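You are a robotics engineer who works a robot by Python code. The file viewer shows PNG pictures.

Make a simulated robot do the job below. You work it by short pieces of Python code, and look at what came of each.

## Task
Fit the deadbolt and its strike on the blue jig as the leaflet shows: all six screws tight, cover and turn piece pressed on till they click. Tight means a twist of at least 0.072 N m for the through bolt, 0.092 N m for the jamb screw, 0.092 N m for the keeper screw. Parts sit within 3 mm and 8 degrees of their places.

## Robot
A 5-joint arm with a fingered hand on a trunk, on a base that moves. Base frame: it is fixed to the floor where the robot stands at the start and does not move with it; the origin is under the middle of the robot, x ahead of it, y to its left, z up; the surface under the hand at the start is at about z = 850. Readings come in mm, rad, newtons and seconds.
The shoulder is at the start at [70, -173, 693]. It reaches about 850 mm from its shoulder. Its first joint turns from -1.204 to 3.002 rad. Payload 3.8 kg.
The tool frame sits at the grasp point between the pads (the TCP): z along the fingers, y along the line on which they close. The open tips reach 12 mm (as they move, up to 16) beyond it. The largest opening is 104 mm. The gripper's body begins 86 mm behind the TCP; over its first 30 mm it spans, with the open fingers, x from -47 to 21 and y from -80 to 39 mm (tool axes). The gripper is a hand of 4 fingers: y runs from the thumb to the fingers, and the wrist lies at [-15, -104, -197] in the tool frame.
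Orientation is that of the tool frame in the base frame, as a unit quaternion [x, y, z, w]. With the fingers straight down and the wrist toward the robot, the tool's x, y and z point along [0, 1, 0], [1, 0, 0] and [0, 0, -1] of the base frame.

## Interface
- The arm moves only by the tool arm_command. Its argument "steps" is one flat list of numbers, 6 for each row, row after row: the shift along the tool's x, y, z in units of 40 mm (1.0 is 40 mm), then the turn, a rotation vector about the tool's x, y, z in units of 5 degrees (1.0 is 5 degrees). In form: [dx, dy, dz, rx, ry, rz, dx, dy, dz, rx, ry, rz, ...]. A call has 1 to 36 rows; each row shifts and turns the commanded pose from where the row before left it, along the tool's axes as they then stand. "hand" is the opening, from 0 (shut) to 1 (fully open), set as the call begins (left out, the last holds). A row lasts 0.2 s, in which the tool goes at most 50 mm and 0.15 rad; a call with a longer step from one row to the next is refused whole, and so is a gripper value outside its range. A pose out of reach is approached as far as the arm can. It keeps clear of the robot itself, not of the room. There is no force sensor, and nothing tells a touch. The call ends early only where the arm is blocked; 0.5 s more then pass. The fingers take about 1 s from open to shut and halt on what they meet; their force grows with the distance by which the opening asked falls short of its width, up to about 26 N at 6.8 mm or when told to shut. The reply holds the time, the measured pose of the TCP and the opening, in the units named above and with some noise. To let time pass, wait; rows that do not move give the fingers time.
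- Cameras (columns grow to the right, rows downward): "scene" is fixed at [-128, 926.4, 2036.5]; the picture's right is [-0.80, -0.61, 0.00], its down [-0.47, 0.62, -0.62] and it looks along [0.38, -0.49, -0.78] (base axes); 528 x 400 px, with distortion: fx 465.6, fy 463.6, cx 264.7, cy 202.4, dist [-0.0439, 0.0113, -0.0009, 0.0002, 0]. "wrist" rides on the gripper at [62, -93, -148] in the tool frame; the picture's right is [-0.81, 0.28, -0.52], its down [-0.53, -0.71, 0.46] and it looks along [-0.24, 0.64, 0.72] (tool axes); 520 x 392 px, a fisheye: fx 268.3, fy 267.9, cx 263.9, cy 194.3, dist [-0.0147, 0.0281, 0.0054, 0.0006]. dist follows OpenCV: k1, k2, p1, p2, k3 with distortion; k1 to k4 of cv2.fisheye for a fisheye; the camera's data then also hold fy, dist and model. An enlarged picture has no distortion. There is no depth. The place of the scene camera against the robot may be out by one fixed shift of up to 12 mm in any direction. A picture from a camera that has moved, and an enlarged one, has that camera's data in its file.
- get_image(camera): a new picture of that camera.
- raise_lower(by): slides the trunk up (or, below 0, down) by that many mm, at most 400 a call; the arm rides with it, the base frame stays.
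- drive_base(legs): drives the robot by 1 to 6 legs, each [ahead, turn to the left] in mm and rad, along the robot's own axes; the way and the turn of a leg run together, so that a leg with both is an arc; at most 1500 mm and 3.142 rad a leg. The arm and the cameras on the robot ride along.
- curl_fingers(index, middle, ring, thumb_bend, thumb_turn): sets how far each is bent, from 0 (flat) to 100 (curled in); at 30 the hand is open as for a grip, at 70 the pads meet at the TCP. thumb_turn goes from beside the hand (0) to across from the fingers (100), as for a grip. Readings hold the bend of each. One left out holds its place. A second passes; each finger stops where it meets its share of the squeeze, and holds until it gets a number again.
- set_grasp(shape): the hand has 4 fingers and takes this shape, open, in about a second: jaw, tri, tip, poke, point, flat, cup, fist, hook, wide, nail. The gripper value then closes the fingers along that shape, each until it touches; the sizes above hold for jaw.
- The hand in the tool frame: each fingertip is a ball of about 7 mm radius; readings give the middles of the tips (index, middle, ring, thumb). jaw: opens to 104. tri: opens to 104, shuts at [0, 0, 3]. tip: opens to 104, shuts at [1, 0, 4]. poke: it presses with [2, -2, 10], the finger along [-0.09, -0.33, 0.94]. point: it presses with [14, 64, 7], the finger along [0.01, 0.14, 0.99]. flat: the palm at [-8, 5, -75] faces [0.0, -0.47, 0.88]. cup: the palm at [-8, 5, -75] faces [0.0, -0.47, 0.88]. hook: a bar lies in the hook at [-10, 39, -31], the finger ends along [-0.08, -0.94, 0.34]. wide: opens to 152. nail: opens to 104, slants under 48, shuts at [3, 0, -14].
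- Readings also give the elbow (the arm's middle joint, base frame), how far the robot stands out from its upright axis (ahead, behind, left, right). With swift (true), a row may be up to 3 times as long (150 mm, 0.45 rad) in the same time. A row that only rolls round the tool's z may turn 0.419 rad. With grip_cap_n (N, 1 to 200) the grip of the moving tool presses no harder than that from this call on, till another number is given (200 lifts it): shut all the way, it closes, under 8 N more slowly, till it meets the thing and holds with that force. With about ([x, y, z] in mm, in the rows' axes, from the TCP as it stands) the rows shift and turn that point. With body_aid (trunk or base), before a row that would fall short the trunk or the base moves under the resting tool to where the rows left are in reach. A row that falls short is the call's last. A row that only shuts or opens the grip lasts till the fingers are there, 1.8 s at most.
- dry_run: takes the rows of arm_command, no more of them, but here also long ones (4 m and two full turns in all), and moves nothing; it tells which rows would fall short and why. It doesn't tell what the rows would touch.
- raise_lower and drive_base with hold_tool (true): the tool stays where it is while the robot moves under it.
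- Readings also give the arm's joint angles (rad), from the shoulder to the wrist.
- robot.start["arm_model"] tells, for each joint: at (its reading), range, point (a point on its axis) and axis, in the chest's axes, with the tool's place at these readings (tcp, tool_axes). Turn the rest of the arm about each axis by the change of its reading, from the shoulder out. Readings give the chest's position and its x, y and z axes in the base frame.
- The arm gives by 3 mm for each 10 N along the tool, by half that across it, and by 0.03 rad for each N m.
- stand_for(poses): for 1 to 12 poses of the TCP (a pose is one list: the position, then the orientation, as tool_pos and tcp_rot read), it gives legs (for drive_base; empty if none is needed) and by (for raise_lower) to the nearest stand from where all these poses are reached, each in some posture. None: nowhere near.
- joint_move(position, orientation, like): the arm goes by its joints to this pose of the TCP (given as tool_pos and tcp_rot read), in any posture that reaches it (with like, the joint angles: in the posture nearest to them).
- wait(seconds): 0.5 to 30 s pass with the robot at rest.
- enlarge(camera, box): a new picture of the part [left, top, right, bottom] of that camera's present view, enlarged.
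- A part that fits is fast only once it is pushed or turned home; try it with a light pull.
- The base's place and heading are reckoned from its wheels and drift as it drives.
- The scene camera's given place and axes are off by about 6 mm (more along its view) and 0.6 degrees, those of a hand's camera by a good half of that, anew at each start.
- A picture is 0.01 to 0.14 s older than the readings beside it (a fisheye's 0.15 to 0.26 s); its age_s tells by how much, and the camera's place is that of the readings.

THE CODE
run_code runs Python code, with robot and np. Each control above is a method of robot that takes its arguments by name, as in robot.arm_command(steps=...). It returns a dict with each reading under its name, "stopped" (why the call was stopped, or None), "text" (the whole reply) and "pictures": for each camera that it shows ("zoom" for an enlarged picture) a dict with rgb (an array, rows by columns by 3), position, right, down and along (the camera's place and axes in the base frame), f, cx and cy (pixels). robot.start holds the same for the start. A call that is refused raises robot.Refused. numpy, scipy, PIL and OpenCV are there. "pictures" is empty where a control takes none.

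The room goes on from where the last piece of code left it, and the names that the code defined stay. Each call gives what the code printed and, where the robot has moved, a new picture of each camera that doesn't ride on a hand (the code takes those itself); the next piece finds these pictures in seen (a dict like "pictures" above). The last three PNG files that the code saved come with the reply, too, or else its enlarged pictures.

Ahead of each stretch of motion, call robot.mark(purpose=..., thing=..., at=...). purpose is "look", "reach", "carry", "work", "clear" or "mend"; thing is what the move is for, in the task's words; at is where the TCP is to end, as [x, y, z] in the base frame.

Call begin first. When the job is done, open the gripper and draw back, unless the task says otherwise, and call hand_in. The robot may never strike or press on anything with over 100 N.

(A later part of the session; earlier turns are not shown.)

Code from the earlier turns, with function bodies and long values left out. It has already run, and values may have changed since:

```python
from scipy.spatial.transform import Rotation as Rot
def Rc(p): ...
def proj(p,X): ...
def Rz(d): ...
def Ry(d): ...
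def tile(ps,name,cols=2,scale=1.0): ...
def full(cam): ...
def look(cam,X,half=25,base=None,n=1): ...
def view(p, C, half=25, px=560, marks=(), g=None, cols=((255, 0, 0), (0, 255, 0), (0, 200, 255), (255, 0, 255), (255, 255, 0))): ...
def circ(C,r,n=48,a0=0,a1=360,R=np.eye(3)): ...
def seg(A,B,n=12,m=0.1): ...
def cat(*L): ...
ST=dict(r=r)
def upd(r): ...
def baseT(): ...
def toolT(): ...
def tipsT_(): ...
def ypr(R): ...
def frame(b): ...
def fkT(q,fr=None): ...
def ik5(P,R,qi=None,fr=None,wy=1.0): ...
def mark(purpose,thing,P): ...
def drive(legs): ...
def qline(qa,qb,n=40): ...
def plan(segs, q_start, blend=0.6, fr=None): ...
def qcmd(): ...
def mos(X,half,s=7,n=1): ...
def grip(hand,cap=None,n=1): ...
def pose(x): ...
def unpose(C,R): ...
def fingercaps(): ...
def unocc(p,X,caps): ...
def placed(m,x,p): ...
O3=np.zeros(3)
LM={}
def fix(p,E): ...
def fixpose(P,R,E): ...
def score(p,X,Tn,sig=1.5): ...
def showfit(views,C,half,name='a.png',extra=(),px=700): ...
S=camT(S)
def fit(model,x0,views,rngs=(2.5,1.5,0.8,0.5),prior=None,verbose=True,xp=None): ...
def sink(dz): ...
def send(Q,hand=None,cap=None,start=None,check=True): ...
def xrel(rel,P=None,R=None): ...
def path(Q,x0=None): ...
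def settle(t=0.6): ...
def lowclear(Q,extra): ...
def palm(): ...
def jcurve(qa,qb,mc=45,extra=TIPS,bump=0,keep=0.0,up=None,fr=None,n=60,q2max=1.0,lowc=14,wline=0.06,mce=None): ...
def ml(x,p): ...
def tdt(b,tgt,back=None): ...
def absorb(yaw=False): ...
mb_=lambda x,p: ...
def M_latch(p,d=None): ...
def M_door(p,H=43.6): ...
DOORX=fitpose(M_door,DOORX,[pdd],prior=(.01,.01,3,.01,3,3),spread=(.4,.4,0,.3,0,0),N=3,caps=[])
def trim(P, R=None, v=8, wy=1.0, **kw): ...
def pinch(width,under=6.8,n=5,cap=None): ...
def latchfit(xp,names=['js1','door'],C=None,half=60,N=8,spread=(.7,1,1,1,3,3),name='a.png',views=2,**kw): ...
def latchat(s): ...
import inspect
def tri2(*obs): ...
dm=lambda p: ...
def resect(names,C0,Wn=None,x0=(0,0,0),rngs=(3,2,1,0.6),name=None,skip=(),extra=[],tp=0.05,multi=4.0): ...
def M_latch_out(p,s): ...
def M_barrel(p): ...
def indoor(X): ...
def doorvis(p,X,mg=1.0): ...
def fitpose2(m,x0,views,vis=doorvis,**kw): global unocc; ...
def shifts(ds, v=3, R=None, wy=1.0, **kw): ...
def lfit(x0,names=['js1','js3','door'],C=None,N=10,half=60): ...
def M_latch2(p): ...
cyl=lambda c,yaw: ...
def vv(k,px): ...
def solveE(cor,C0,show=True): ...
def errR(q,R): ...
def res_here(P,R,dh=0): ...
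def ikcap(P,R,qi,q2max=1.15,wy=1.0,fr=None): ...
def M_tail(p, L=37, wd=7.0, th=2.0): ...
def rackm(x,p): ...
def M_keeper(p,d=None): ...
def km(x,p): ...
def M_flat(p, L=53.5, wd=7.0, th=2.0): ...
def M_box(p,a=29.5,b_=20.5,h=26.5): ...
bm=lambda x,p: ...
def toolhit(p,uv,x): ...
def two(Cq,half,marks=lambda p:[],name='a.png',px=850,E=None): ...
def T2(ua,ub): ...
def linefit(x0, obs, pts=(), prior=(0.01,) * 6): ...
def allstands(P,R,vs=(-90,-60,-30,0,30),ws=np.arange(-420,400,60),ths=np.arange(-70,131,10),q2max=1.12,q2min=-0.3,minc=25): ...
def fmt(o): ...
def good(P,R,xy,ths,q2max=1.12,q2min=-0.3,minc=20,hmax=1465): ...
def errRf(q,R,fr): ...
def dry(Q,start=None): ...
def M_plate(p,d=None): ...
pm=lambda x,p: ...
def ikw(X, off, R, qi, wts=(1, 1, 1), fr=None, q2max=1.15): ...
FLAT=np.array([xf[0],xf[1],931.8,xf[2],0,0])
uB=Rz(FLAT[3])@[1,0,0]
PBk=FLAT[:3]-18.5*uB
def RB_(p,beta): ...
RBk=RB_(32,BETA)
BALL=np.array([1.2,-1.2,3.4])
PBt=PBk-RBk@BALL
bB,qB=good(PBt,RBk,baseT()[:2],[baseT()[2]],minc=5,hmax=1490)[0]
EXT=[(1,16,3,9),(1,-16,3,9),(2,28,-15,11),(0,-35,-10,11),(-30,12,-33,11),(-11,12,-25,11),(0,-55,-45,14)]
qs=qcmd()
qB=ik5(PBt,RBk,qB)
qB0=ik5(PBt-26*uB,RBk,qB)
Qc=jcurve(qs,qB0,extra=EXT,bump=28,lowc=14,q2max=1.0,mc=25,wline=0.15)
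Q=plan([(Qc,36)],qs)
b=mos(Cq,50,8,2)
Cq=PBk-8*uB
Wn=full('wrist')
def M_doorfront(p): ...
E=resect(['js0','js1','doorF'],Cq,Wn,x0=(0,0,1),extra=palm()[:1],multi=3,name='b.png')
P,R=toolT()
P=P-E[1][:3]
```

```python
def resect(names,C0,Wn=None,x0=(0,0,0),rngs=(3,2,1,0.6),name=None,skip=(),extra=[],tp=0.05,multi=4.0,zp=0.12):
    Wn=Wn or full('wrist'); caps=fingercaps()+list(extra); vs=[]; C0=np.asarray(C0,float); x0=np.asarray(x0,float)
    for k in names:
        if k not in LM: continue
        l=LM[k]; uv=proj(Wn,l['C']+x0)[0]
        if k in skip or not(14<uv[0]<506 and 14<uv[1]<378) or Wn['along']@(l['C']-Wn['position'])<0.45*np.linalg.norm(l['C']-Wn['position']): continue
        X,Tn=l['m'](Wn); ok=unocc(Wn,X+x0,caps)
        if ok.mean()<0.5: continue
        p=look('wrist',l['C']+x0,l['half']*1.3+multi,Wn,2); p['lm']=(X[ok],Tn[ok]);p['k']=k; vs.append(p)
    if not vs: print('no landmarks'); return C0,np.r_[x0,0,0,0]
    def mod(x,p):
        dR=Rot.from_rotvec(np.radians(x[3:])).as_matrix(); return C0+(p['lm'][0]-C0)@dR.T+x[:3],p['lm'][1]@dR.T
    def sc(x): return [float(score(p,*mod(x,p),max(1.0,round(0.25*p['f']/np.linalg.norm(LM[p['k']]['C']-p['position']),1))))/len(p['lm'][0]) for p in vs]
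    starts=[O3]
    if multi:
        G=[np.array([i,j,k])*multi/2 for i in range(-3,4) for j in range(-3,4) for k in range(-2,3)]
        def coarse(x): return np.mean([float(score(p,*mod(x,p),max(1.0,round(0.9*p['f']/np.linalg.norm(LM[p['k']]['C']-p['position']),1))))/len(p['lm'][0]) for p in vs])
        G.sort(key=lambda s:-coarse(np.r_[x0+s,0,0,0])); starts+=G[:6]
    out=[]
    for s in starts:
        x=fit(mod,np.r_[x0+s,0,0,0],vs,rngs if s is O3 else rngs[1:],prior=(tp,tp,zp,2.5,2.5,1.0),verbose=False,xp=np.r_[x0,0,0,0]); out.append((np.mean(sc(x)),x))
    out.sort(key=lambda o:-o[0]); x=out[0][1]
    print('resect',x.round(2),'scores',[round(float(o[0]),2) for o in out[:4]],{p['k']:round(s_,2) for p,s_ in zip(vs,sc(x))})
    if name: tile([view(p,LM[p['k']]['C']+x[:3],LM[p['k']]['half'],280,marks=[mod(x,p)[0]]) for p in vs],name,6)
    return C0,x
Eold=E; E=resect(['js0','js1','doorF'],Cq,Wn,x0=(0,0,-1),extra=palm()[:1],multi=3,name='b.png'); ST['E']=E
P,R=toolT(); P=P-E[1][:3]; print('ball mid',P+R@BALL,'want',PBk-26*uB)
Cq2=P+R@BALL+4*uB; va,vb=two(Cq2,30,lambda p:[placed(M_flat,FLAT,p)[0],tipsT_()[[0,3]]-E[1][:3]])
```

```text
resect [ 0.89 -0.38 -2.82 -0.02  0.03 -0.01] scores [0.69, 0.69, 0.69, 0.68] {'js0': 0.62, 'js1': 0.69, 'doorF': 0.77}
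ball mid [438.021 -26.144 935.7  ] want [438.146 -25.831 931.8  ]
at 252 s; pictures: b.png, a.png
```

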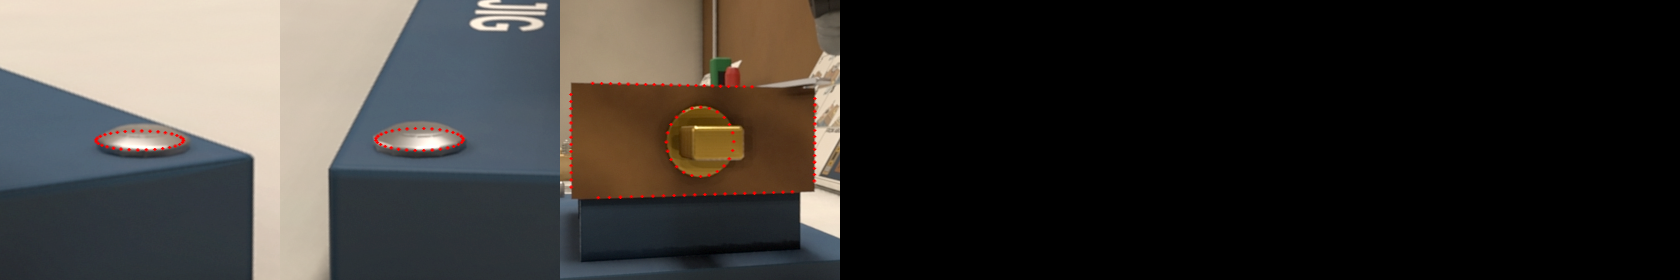

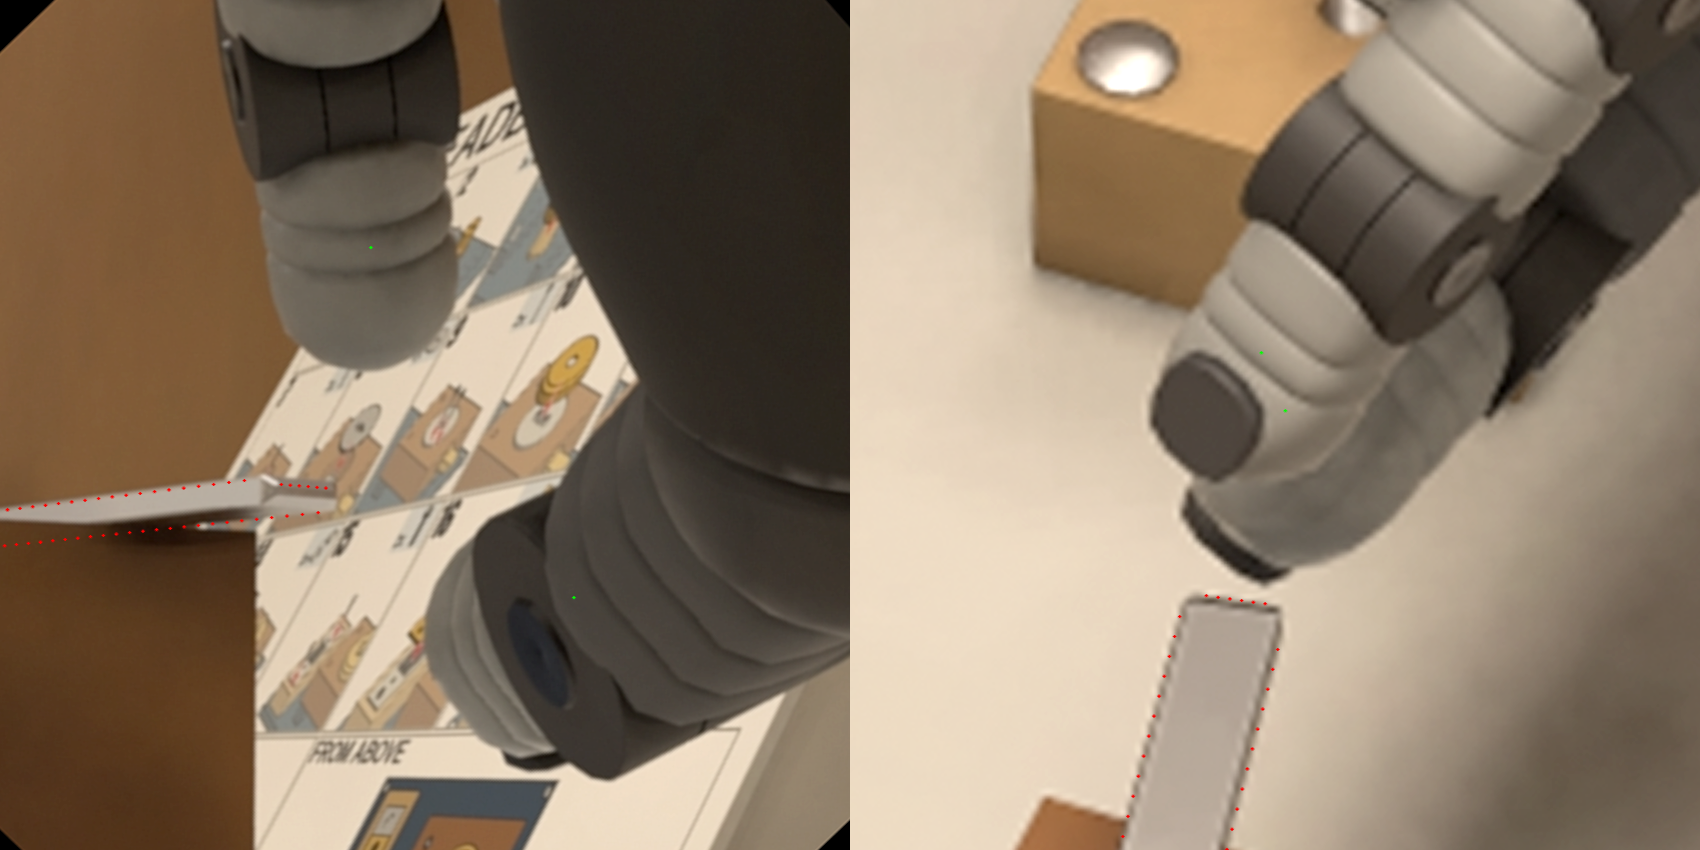

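```python
i_=T2((365,278),(412,395)); t_=T2((532,622),(446,468)); print(i_,t_)
nB=Rz(FLAT[3])@[0,1,0]
for X in (i_[0],t_[0],(i_[0]+t_[0])/2): print(((X-FLAT[:3])@uB).round(1),((X-FLAT[:3])@nB).round(1),(X[2]-931.8).round(1))
for X in tipsT_()[[0,3]]-E[1][:3]: print('reading',((X-FLAT[:3])@uB).round(1),((X-FLAT[:3])@nB).round(1),(X[2]-931.8).round(1))
```

```text
(array([435.7, -15.4, 946.8]), array([ 2.6, 14. ,  6.6]), np.float64(0.51)) (array([439.7, -32. , 921.2]), array([  2.3, -16.7,   5.8]), np.float64(0.42))
-33.8 0.4 15.0
-50.9 -0.4 -10.6
-42.3 0.0 2.2
reading -34.9 0.3 17.4
reading -54.0 -1.5 -8.8
at 252 s; pictures: none, as the robot has not moved
```

```python
absorb(); qs=qcmd(); Pc,Rc0=ST['cmd']; tgt=Pc+27*uB+[0,0,-2.4]+0.3*nB
q1=ik5(Pc+6*uB+[0,0,-2.4],Rc0,qs); q2=ik5(tgt,RBk,q1); print(errR(q2,RBk))
send(plan([(qline(qs,q1,6),6),(qline(q1,q2,10),9)],qs)); settle(0.6)
Wn=full('wrist'); E=resect(['js0','js1','doorF'],PBk,Wn,x0=(0,0,0),extra=palm()[:1],multi=2); ST['E']=E
for X in tipsT_()[[0,3]]-E[1][:3]: print('reading',((X-FLAT[:3])@uB).round(1),((X-FLAT[:3])@nB).round(1),(X[2]-931.8).round(1))
va,vb=two(PBk,30,lambda p:[placed(M_flat,FLAT,p)[0],tipsT_()[[0,3]]-E[1][:3]])
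```

```text
[-0.   -0.02  0.11]
t 253.4 tool [430.27  -1.77 935.2 ] ypr [85.04 18.98 47.02] gap 17.3 base [ -25.6 -238.7   66.3 1451.3]
resect [-0.05 -0.91  0.55 -0.    0.03  0.02] scores [0.66, 0.66, 0.65, 0.65] {'js0': 0.65, 'js1': 0.67, 'doorF': 0.68}
reading -6.6 2.0 13.6
reading -25.9 0.8 -12.5
at 254 s; pictures: scene, a.png
```

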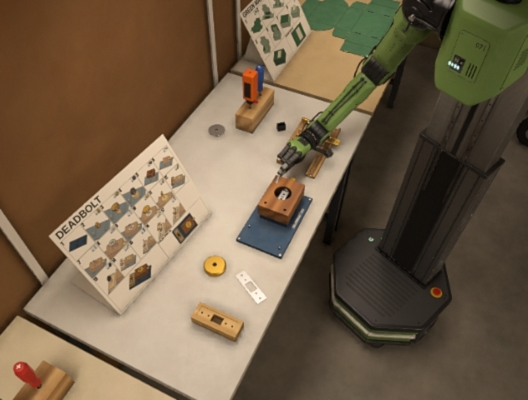

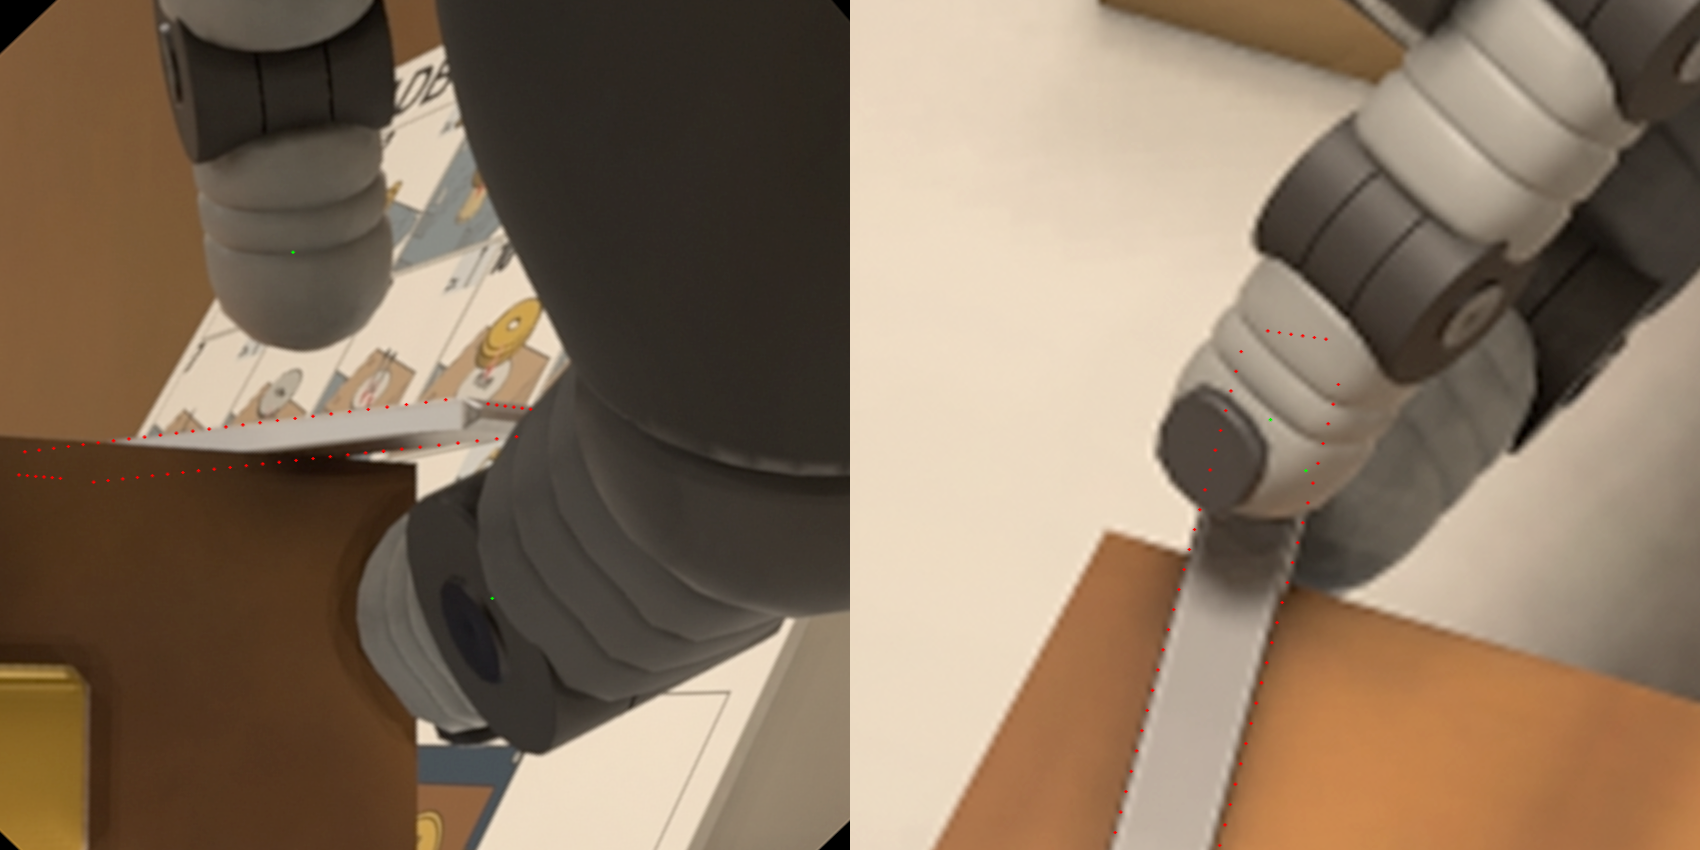

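```python
P,R=toolT(); P=P-E[1][:3]; i_=T2((298,258),(421,422)); t_=T2((462,610),(472,490)); print(i_,t_)
for X in (i_[0],t_[0],(i_[0]+t_[0])/2): print(((X-FLAT[:3])@uB).round(1),((X-FLAT[:3])@nB).round(1),(X[2]-931.8).round(1))
m_=(i_[0]+t_[0])/2-FLAT[:3]; ac=np.clip(((m_@nB)+1.4)/2,-2,2); dz=0.6-(m_[2]+0.55)/2; print('correct',-ac,dz)
shifts([-ac*nB+[0,0,dz]],v=1.0); grip(0,cap=4,n=1); settle(0.4); print(ST['r']['fingertips'])
va,vb=two(PBk,30,lambda p:[placed(M_flat,FLAT,p)[0],tipsT_()[[0,3]]-E[1][:3]])
```

```text
(array([429.2,  10.6, 944.9]), array([ 1.4, 14.8,  4.6]), np.float64(0.11)) (array([432.1,  -6.8, 918.6]), array([  1.5, -16.9,   3.5]), np.float64(0.17))
-7.0 1.9 13.1
-24.7 2.3 -13.2
-15.9 2.1 -0.0
correct -1.756492726940494 0.3499999999999772
t 254.5 tool [432.7   -0.83 936.9 ] ypr [85.18 18.83 47.07] gap 17.3 base [ -25.33 -238.85   66.3  1451.3 ]
t 255.8 tool [432.7   -0.83 937.  ] ypr [84.92 19.03 47.13] gap 1.5 base [ -25.48 -239.13   66.3  1451.3 ]
[[1.8, 6.0, 4.0], [-9.6, -3.9, -50.8], [-25.4, -7.0, -58.8], [1.3, -9.4, 2.7]] [69.0, 95.0, 97.0, 68.0, 100.0]
Traceback (most recent call last):
  File "code187", line 4, in <module>
    shifts([-ac*nB+[0,0,dz]],v=1.0); grip(0,cap=4,n=1); settle(0.4); print(ST['r']['fingertips'])
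                                                        ~~~~~~^^^^^
  File "code72", line 1, in settle
    def settle(t=0.6): upd(robot.wait(seconds=t))
                           ~~~~~~~~~~^^^^^^^^^^^
Refused: 0.4 is not a number from 0.5 to 30
at 256 s; pictures: scene
```

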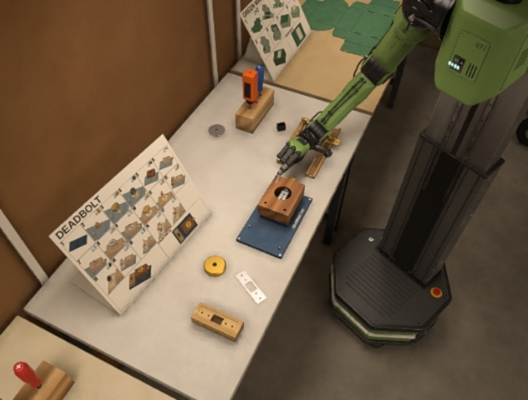

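```python
va,vb=two(PBk+8*uB,36,lambda p:[placed(M_flat,FLAT,p)[0],tipsT_()[[0,3]]-E[1][:3]],name='b.png')
sink(-30); settle(0.5); print(ST['r']['fingertips'])
Cq=PBk+14*uB+[0,0,20]; va,vb=two(Cq,40,lambda p:[tipsT_()[[0,3]]-E[1][:3]])
```

```text
t 256.9 tool [433.16  -1.63 965.7 ] ypr [84.78 19.09 47.06] gap 0.3 base [ -25.41 -239.24   66.3  1482.1 ]
[[2.1, 4.9, 3.9], [-8.9, -2.7, -54.4], [-24.5, -4.7, -61.4], [-0.2, -8.7, 1.4]]
at 257 s; pictures: scene, b.png, a.png
```

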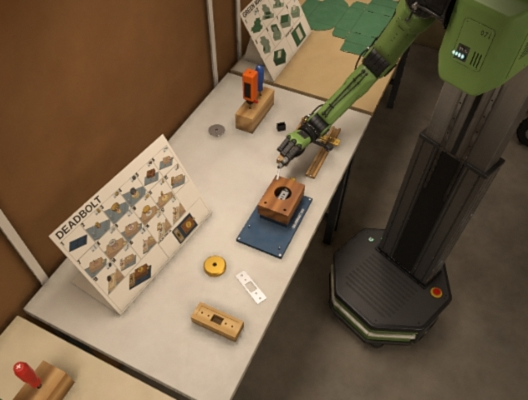

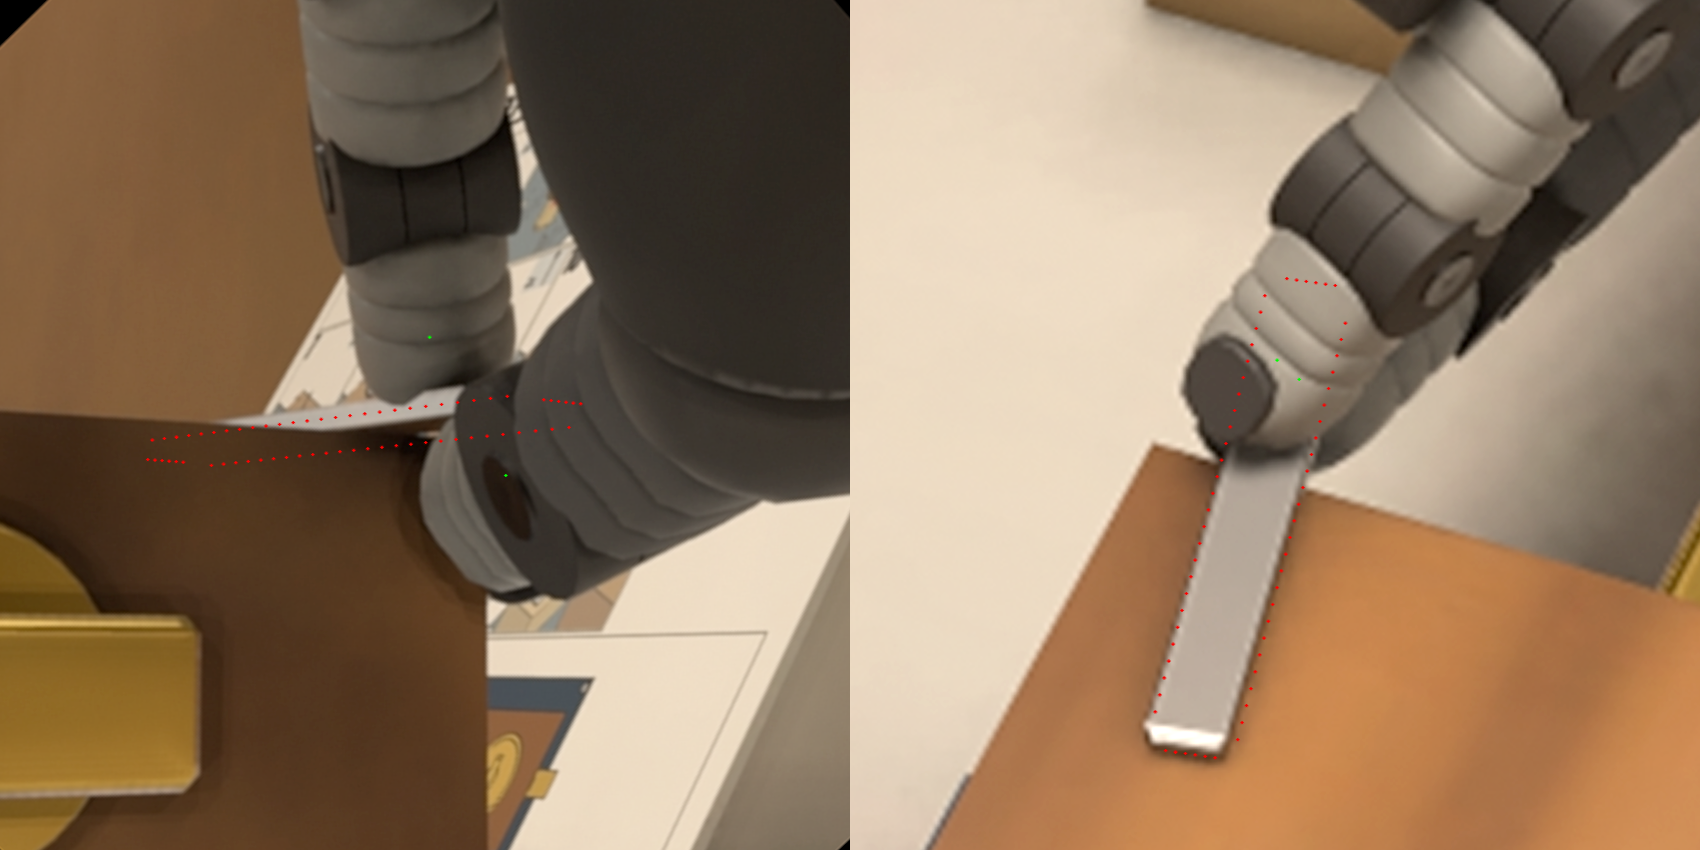

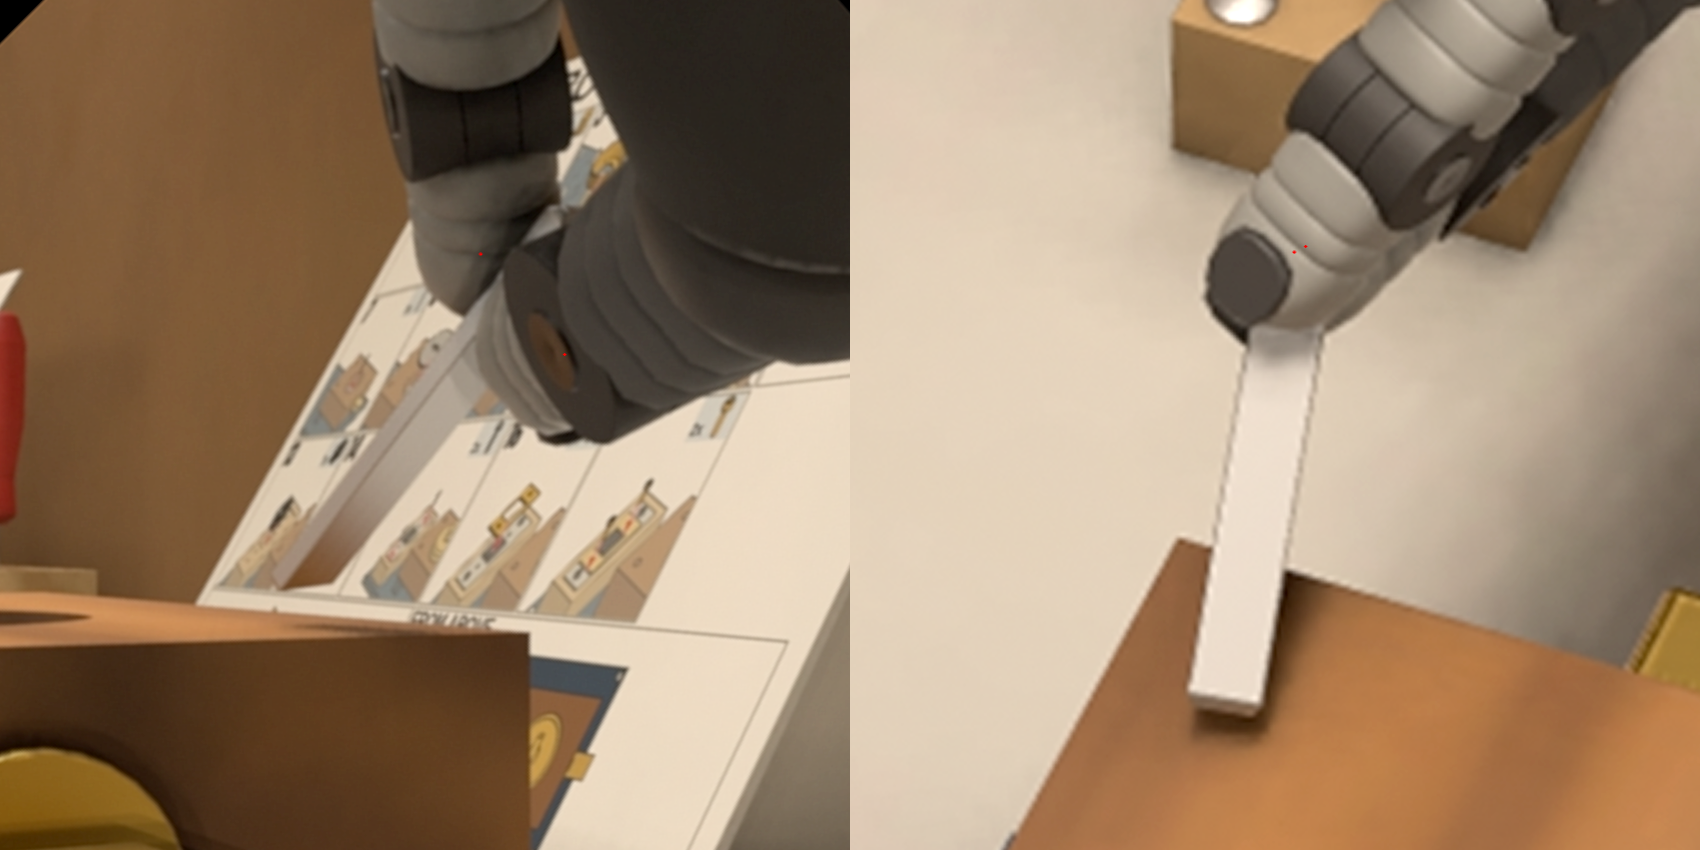

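```python
Wn=full('wrist'); E=resect(['js0','js1','doorF'],Cq,Wn,x0=ST['E'][1][:3],extra=palm()[:1],multi=2); Eo=ST['E']; ST['E']=E
def refix(p,Eo,En):
    # a picture corrected with Eo, now to be corrected with En
    C0,x=Eo; dR=Rot.from_rotvec(np.radians(x[3:])).as_matrix(); R=dR@Rc(p); o=dict(p,cam='wrist'); o.update(position=C0+dR@(p['position']-C0)+x[:3],right=R[:,0],down=R[:,1],along=R[:,2]); return fix(o,En)
va=refix(va,Eo,E); ST['views'][0]=refix(ST['views'][0],Eo,E)
R0_=Rz(100)@Ry(37); x0=unpose(PBk+[0,0,29]+R0_@[17,0,0],R0_)
L=27; x=linefit(x0,[(vb,(-L,-3.5,1),(L,-3.5,1),[(399,334),(339,686)]),(vb,(-L,3.5,0),(L,3.5,0),[(473,337),(415,695)]),(va,(-L,3.5,1),(L,3.5,1),[(470,312),(277,580)]),(va,(-L,3.5,-1),(L,3.5,-1),[(470,342),(290,584)]),(va,(-L,-3.5,-1),(L,-3.5,-1),[(478,395),(337,579)])],[(vb,(26.3,0,1),(377,694)),(va,(26.5,0,-1),(312,584))])
def relof(x,E):
    P,R=fixpose(*toolT(),E); C,Rb=pose(x); return R.T@(C-P),R.T@Rb
relB=relof(x,E); print(relB[0].round(1)); print(relB[1].round(3)); print('pinch along',(BALL-relB[0])@relB[1])
tile([view(p,Cq,40,850,marks=[placed(M_flat,x,p)[0]]) for p in ST['views']],'a.png',2)
```

```text
resect [ 0.12 -1.24  2.08 -0.01  0.06 -0.15] scores [0.7, 0.7, 0.7, 0.7] {'js0': 0.73, 'js1': 0.62, 'doorF': 0.75}
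linefit [431.07  12.8  952.09  97.71 -37.39 -16.62] res 0.3
[ 7.8 -2.9 15.7]
[[ 0.462  0.862  0.207]
 [-0.126 -0.167  0.978]
 [ 0.878 -0.478  0.031]]
pinch along [-14.085  -0.065  -0.107]
at 257 s; pictures: a.png
```

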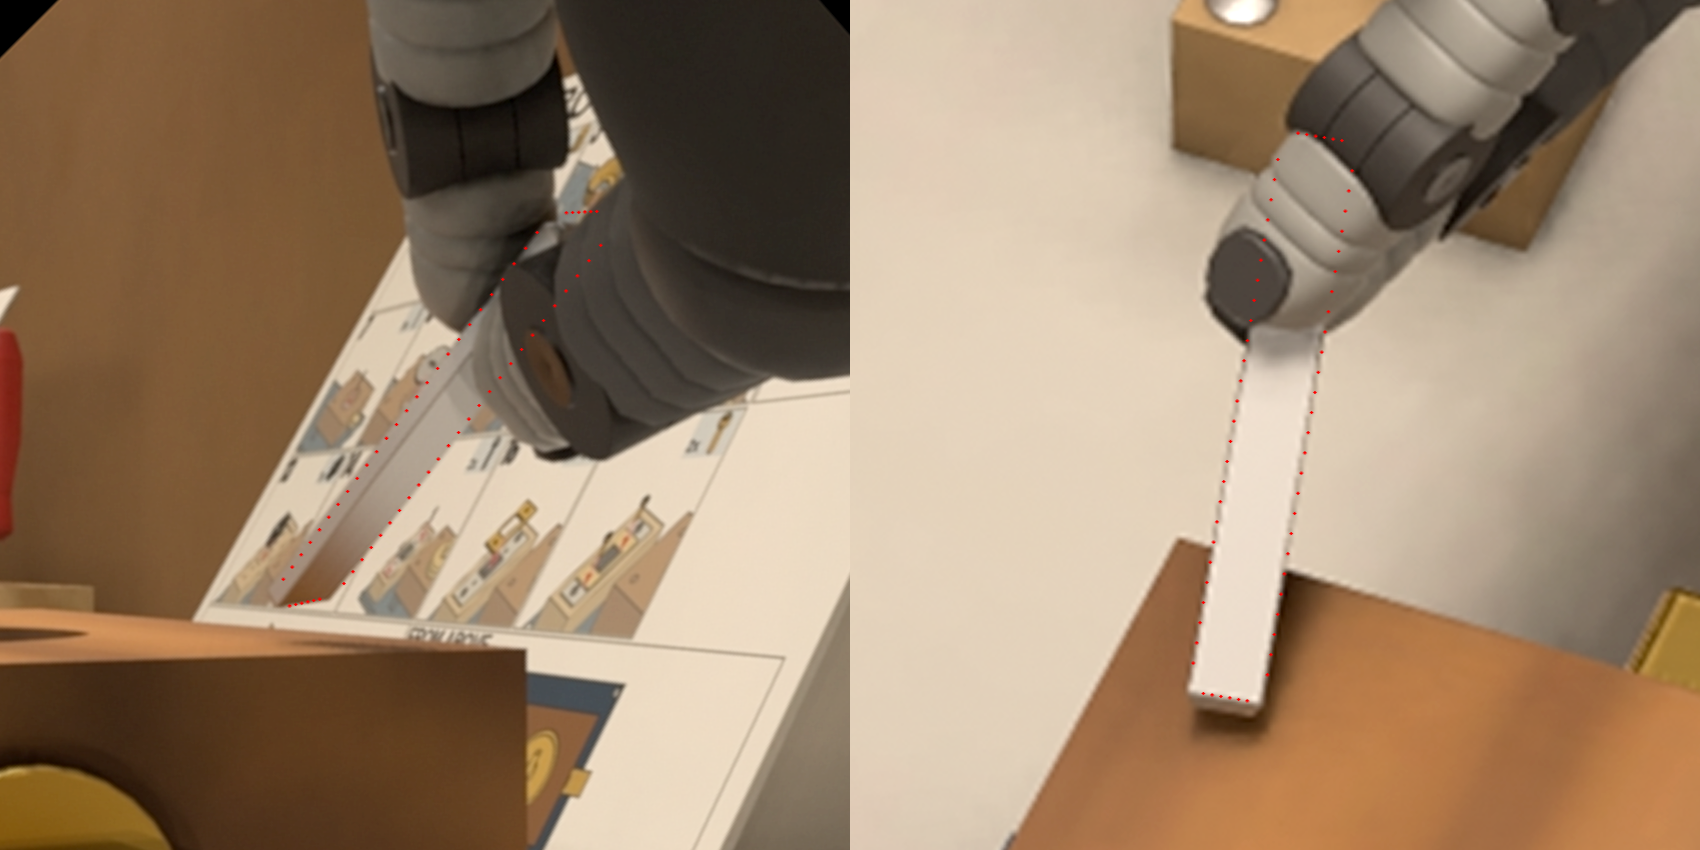

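```python
absorb(); qs=qcmd()
RBV=Rz(1.0)@np.array([[0,0,-1.],[-1,0,0],[0,1,0]]).T; TIP=relB[0]+relB[1]@[27,0,0]
RC=RBV@relB[1].T; print(ypr(RC),TIP)
SLOT=np.array([391.15,72.1,912.5]); PC=SLOT-[0,0,10]-RC@TIP
print(fmt(good(PC,RC,baseT()[:2],np.arange(40,100,2.),hmax=1487)))
for h in (1380,1410,1440,1470):
    fr=frame(np.r_[baseT()[:3],h]); q=ik5(PC,RC,np.array([-0.1,0.2,2.1,-1.3,-0.4]),fr); q2=ik5(PC,RC,q,fr,wy=0.3); print(h,q.round(2),errRf(q,RC,fr),errRf(q2,RC,fr))
```

```text
[79.497 27.329  2.281] [20.249 -6.286 39.445]
66/1264/0.28 68/1280/0.35 70/1289/0.42 72/1295/0.49 74/1298/0.57 76/1298/0.66 78/1297/0.76 80/1293/0.88
1380 [-0.2   0.26  2.12 -1.07 -0.25] [0.2  2.36 2.2 ] [0.04 0.4  4.27]
1410 [-0.21  0.24  2.03 -0.96 -0.26] [0.25 2.81 2.66] [0.05 0.46 5.1 ]
1440 [-0.22  0.23  1.93 -0.86 -0.28] [0.32 3.17 3.06] [0.07 0.51 5.78]
1470 [-0.22  0.21  1.82 -0.75 -0.29] [0.41 3.45 3.4 ] [0.09 0.54 6.31]
at 257 s; pictures: scene
```

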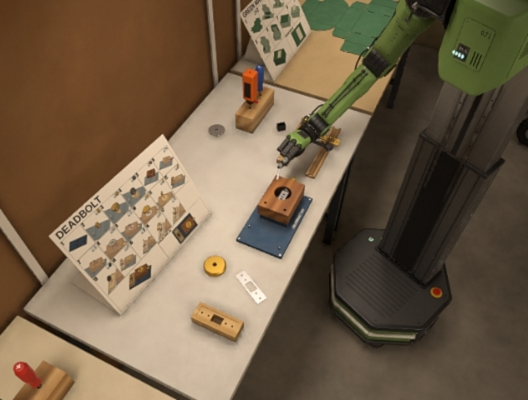

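```python
for th in (58,62,66.3,72,78,82,86,90):
    o=[]
    for h in (1320,1360,1400,1440):
        fr=frame(np.r_[baseT()[:2],th,h]); q=ik5(PC,RC,np.array([-0.3,0.4,2.1,-1.1,-0.1]),fr); o.append(f"{h}: q2 {q[1]:.2f} {errRf(q,RC,fr).round(1)}")
    print(th,' | '.join(o))
```

```text
58 1320: q2 0.04 [0.9 1.6 2. ] | 1360: q2 0.04 [1.  1.7 2.1] | 1400: q2 0.03 [1.  1.8 2.2] | 1440: q2 0.03 [1.  1.8 2.3]
62 1320: q2 0.15 [0.5 1.4 1.5] | 1360: q2 0.15 [0.6 1.8 2. ] | 1400: q2 0.14 [0.7 2.1 2.4] | 1440: q2 0.12 [0.8 2.4 2.7]
66.3 1320: q2 0.28 [0.1 1.2 1.1] | 1360: q2 0.27 [0.2 2.  1.8] | 1400: q2 0.25 [0.2 2.7 2.5] | 1440: q2 0.23 [0.3 3.2 3.1]
72 1320: q2 0.48 [-0.2  1.   0.7] | 1360: q2 0.45 [-0.5  2.4  1.8] | 1400: q2 0.41 [-0.7  3.6  2.7] | 1440: q2 0.37 [-0.7  4.4  3.5]
78 1320: q2 0.73 [-0.7  1.3  0.6] | 1360: q2 0.66 [-1.7  3.2  1.6] | 1400: q2 0.59 [-2.3  4.7  2.6] | 1440: q2 0.53 [-2.6  5.9  3.5]
82 1320: q2 0.92 [-1.7  1.8  0.4] | 1360: q2 0.81 [-3.   3.8  1.2] | 1400: q2 0.72 [-3.9  5.4  2.2] | 1440: q2 0.63 [-4.2  6.8  3.2]
86 1320: q2 1.15 [-3.4  2.1 -0.4] | 1360: q2 0.98 [-4.8  4.1  0.4] | 1400: q2 0.85 [-5.7  6.   1.4] | 1440: q2 0.74 [-6.2  7.5  2.5]
90 1320: q2 1.43 [-5.5  1.2 -2.5] | 1360: q2 1.15 [-6.9  3.9 -1.1] | 1400: q2 0.97 [-7.8  6.   0.1] | 1440: q2 0.84 [-8.3  7.8  1.4]
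at 257 s; pictures: none, as the robot has not moved
```

```python
frC=frame(np.r_[baseT()[:3],1400.]); qC=ikw(SLOT-[0,0,10],TIP,RC,np.array([-0.21,0.25,2.05,-1.0,-0.26]),(3,1,1.1),frC); print(qC.round(2),errRf(qC,RC,frC),fkT(qC)[0])
qM=ikw(np.array([415,30,975.]),TIP,RC,qC,(3,1,1.1)); print(qM.round(2),errR(qM,RC))
EXB=[(1,8,3,9),(1,-8,3,9),tuple(TIP)+(4,),(0,-30,-10,11)]
Qc=jcurve(qs,qM,extra=EXB,bump=10,lowc=14,q2max=1.0,mc=25,wline=0.15); Q=plan([(Qc,32)],qs); print(np.array([fkT(q)[0]+fkT(q)[1]@TIP for q in Q]).round(1)); print(dry(Q))
mark('carry','tailpiece',PC); send(Q); settle(0.5); print(ST['r']['fingertips'])
def M_bar(p,x0=-5):
    # hanging bar: origin centre, x toward the tip
    c=p['position']; s=np.sign(c); L=27; w=3.5; t=1.0
    return cat(seg([x0,s[1]*w,-s[2]*t],[L-1,s[1]*w,-s[2]*t],24,0.03),seg([x0,-s[1]*w,s[2]*t],[L-1,-s[1]*w,s[2]*t],24,0.03),seg([L-0.5,-w+.6,s[2]*t*0.8],[L-0.5,w-.6,s[2]*t*0.8],8,0.1))
def barfit(names,N=10,half=32,vis=None,x0=None,m=M_bar):
    xr=xrel(relB); C=pose(xr)[0]+pose(xr)[1]@[10,0,0]
    E=resect(names,C,x0=ST['E'][1][:3],extra=palm()[:1],multi=2); ST['E']=E
    P,R=fixpose(*toolT(),E); xr=xrel(relB,P,R) if x0 is None else x0; C=pose(xr)[0]+pose(xr)[1]@[10,0,0]
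    ST['views']=[fix(look('wrist',C+E[1][:3],half*1.3,None,3),E),look('scene',C,half*1.3,S,6)]
    def mm(p): X,Tn=m(p); return X,Tn
    x=fitpose2(mm,xr,ST['views'],vis=vis or doorvis,spread=(.6,.6,.3,2,1,1),N=N,rngs=(1.5,1,.6,.4),prior=(.01,.01,.05,.03,.01,.01)); showfit(ST['views'],C,half,'a.png',px=840)
    rb=relof(x,E); Cx,Rx_=pose(x); print('tip',(Cx+Rx_@[27,0,0]).round(2),'att',np.degrees(Rot.from_matrix(Rx_@RBV.T).as_rotvec()).round(1),'pinch',((BALL-rb[0])@rb[1]).round(1),'rel change',np.degrees(Rot.from_matrix(relB[1].T@rb[1]).as_rotvec()).round(1))
    return x,rb
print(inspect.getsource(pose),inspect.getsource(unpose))
```

```text
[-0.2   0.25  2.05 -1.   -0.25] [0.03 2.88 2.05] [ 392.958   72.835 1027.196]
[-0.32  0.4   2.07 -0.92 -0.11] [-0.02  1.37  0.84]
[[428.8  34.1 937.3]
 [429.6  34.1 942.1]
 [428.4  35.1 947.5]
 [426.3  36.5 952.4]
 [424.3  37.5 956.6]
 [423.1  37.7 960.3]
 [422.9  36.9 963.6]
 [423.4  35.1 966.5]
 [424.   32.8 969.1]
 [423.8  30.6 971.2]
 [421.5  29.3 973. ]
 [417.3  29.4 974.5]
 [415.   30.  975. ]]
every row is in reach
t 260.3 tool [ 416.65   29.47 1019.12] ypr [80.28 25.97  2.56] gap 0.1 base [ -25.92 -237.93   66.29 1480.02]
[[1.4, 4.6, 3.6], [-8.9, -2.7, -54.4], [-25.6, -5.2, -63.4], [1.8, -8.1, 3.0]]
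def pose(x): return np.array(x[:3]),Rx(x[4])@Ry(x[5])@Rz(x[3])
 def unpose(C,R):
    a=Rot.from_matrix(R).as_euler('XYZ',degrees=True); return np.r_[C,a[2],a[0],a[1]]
at 261 s; pictures: scene
```

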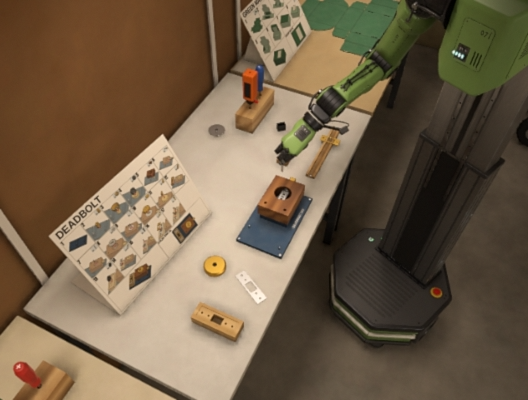

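```python
def barfit(names,N=10,half=32,vis=None,x0=None,m=M_bar,dC=10):
    xr=xrel(relB); C=pose(xr)[0]+pose(xr)[1]@[10,0,0]
    E=resect(names,C,x0=ST['E'][1][:3],extra=palm()[:1],multi=2); ST['E']=E
    P,R=fixpose(*toolT(),E); xr=xrel(relB,P,R) if x0 is None else x0; C=pose(xr)[0]+pose(xr)[1]@[dC,0,0]
    ST['views']=[fix(look('wrist',C+E[1][:3],half*1.3,None,3),E),look('scene',C,half*1.3,S,6)]
    x=fitpose2(m,xr,ST['views'],vis=vis or doorvis,spread=(.8,.8,.3,1.5,1.5,3),N=N,rngs=(1.5,1,.6,.4),prior=(.01,.01,.05,.01,.01,.03)); showfit(ST['views'],C,half,'a.png',px=840)
    rb=relof(x,E); Cx,Rx_=pose(x); print('tip',(Cx+Rx_@[27,0,0]).round(2),'att',np.degrees(Rot.from_matrix(Rx_@RBV.T).as_rotvec()).round(1),'pinch',((BALL-rb[0])@rb[1]).round(1),'rel change',np.degrees(Rot.from_matrix(relB[1].T@rb[1]).as_rotvec()).round(1))
    return x,rb
xb_,rb=barfit(['js0','js1','js2','js3','door'],N=14)
```

```text
resect [ 0.97  2.7  -0.51  0.12  0.04 -0.16] scores [0.73, 0.72, 0.72, 0.71] {'js0': 0.69, 'js1': 0.77, 'js2': 0.69, 'js3': 0.73, 'door': 0.75}
  score 0.777 [414.71  28.31 999.94  90.09 -88.95  10.72]
  score 0.777 [414.7   28.3  999.94  90.06 -88.93  10.73]
  score 0.764 [ 414.69   28.29 1000.93   90.02  -88.94   10.52]
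tip [414.67  28.81 972.94] att [  1.1   0.2 -11.7] pinch [-16.2  -1.1  -1.3] rel change [12.8 -1.3 -1.3]
at 261 s; pictures: a.png
```

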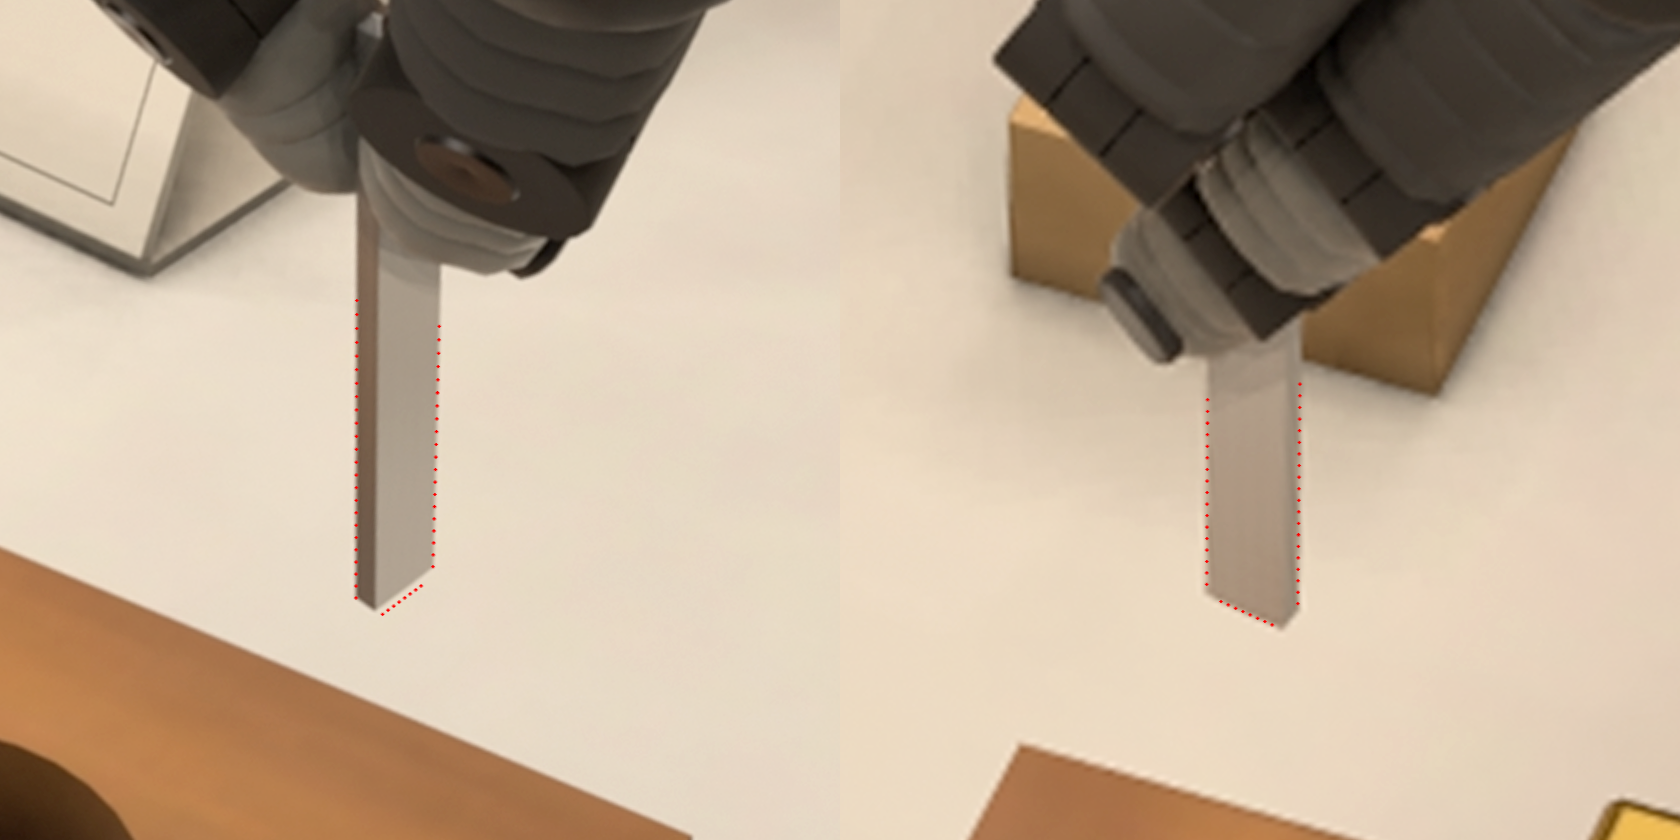

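```python
relB=(rb[0]+rb[1]@[-0.2,0,0],rb[1]); absorb(); qs=qcmd(); TIP=relB[0]+relB[1]@[27,0,0]; RC=RBV@relB[1].T; print(ypr(RC),TIP)
for h in (1390,1410,1430):
    fr=frame(np.r_[baseT()[:3],h]); q=ikw(SLOT-[0,0,8],TIP,RC,qC,(3,1,1.1),fr); print(h,q.round(2),errRf(q,RC,fr))
```

```text
[92.57  25.197  6.974] [21.326 -4.223 41.354]
1390 [-0.22  0.24  2.1  -0.99 -0.43] [-0.05 -4.92 -3.75]
1410 [-0.23  0.23  2.04 -0.92 -0.43] [-0.05 -4.61 -3.56]
1430 [-0.23  0.22  1.97 -0.85 -0.44] [-0.05 -4.33 -3.38]
at 261 s; pictures: scene
```

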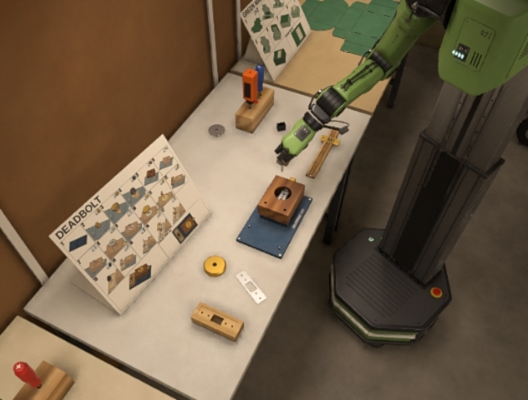

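```python
for th in (50,54,58,72,76,78,80,82,84):
    o=[]
    for h in (1420,1450,1480):
        fr=frame(np.r_[baseT()[:2],th,h]); q=ikw(SLOT-[0,0,8],TIP,RC,np.array([-0.3,0.4,2.1,-1.1,-0.1]),(3,1,1.1),fr); o.append(f"{h}: q2 {q[1]:.2f} {errRf(q,RC,fr).round(1)}")
    print(th,' | '.join(o))
```

```text
50 1420: q2 -0.16 [-0.6 -4.5 -5.4] | 1450: q2 -0.16 [-0.6 -4.8 -5.8] | 1480: q2 -0.15 [-0.6 -5.  -6.1]
54 1420: q2 -0.08 [-0.5 -4.8 -5.1] | 1450: q2 -0.07 [-0.5 -4.9 -5.3] | 1480: q2 -0.07 [-0.5 -5.  -5.4]
58 1420: q2 0.01 [-0.3 -4.9 -4.7] | 1450: q2 0.01 [-0.3 -4.8 -4.7] | 1480: q2 0.01 [-0.3 -4.8 -4.7]
72 1420: q2 0.39 [ 0.1 -3.4 -2.3] | 1450: q2 0.36 [ 0.1 -2.9 -2. ] | 1480: q2 0.33 [ 0.  -2.4 -1.7]
76 1420: q2 0.53 [ 0.1 -2.1 -1.2] | 1450: q2 0.48 [ 0.1 -1.5 -0.9] | 1480: q2 0.43 [ 0.  -1.  -0.6]
78 1420: q2 0.60 [ 0.1 -1.1 -0.6] | 1450: q2 0.54 [ 0.  -0.5 -0.3] | 1480: q2 0.49 [ 0.  -0.1 -0.1]
80 1420: q2 0.68 [-0.   0.2  0.1] | 1450: q2 0.61 [-0.1  0.6  0.3] | 1480: q2 0.55 [-0.1  1.   0.5]
82 1420: q2 0.78 [-0.3  1.8  0.7] | 1450: q2 0.69 [-0.2  2.1  1. ] | 1480: q2 0.61 [-0.2  2.2  1.2]
84 1420: q2 0.88 [-0.9  4.   1.2] | 1450: q2 0.76 [-0.6  3.9  1.6] | 1480: q2 0.67 [-0.4  3.7  1.8]
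at 261 s; pictures: none, as the robot has not moved
```

```python
TH=79.5; bC=np.r_[baseT()[:2],TH,baseT()[3]-62]; frC=frame(bC)
qC=ikw(SLOT-[0,0,4],TIP,RC,np.array([-0.4,0.6,2.1,-1.0,0.1]),(3,1,1.1),frC); print(qC.round(2),errRf(qC,RC,frC))
Q=plan([(qline(qs,qC,20),30)],qs); print(np.array([fkT(q)[0]+fkT(q)[1]@TIP for q in Q]).round(1))
send(Q); drive([(0,TH-baseT()[2])]); qcmd(); sink(48); settle(0.5); print(ST['r']['fingertips'])
xb_,rb=barfit(['js0','js1','js2','js3','door'],N=12,dC=20)
```

```text
[-0.48  0.68  2.08 -0.81  0.18] [ 0.03 -0.32 -0.15]
[[420.   20.8 972.2]
 [433.7  -1.  970.2]
 [446.3 -22.4 970. ]
 [451.4 -31.6 970.4]]
t 262.1 tool [ 451.18  -31.06 1016.03] ypr [79.1  26.3   1.09] gap 0.1 base [ -26.81 -240.75   66.3  1480.53]
base [ -26.476 -241.119   79.559 1480.53 ]
t 264.7 tool [390.66  71.72 968.83] ypr [92.46 25.33  6.99] gap 0.1 base [ -26.42 -240.82   79.53 1433.03]
[[1.6, 5.1, 3.3], [-8.9, -2.7, -54.4], [-25.6, -5.2, -63.4], [0.8, -7.0, 1.3]]
resect [-1.2  -0.94 -1.22  0.12  0.03 -0.2 ] scores [0.63, 0.63, 0.63, 0.63] {'js0': 0.73, 'js1': 0.77, 'js2': 0.72, 'js3': 0.25, 'door': 0.69}
  score 0.809 [390.28  72.59 948.28  90.45 -90.27   1.21]
  score 0.809 [390.26  72.57 948.35  90.43 -90.18   1.15]
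  score 0.809 [390.28  72.6  948.31  90.45 -90.28   1.13]
tip [390.07  72.47 921.28] att [-0.3  0.4 -2.2] pinch [-17.8  -2.   -0.7] rel change [2.3 0.2 0.6]
at 265 s; pictures: scene, a.png
```

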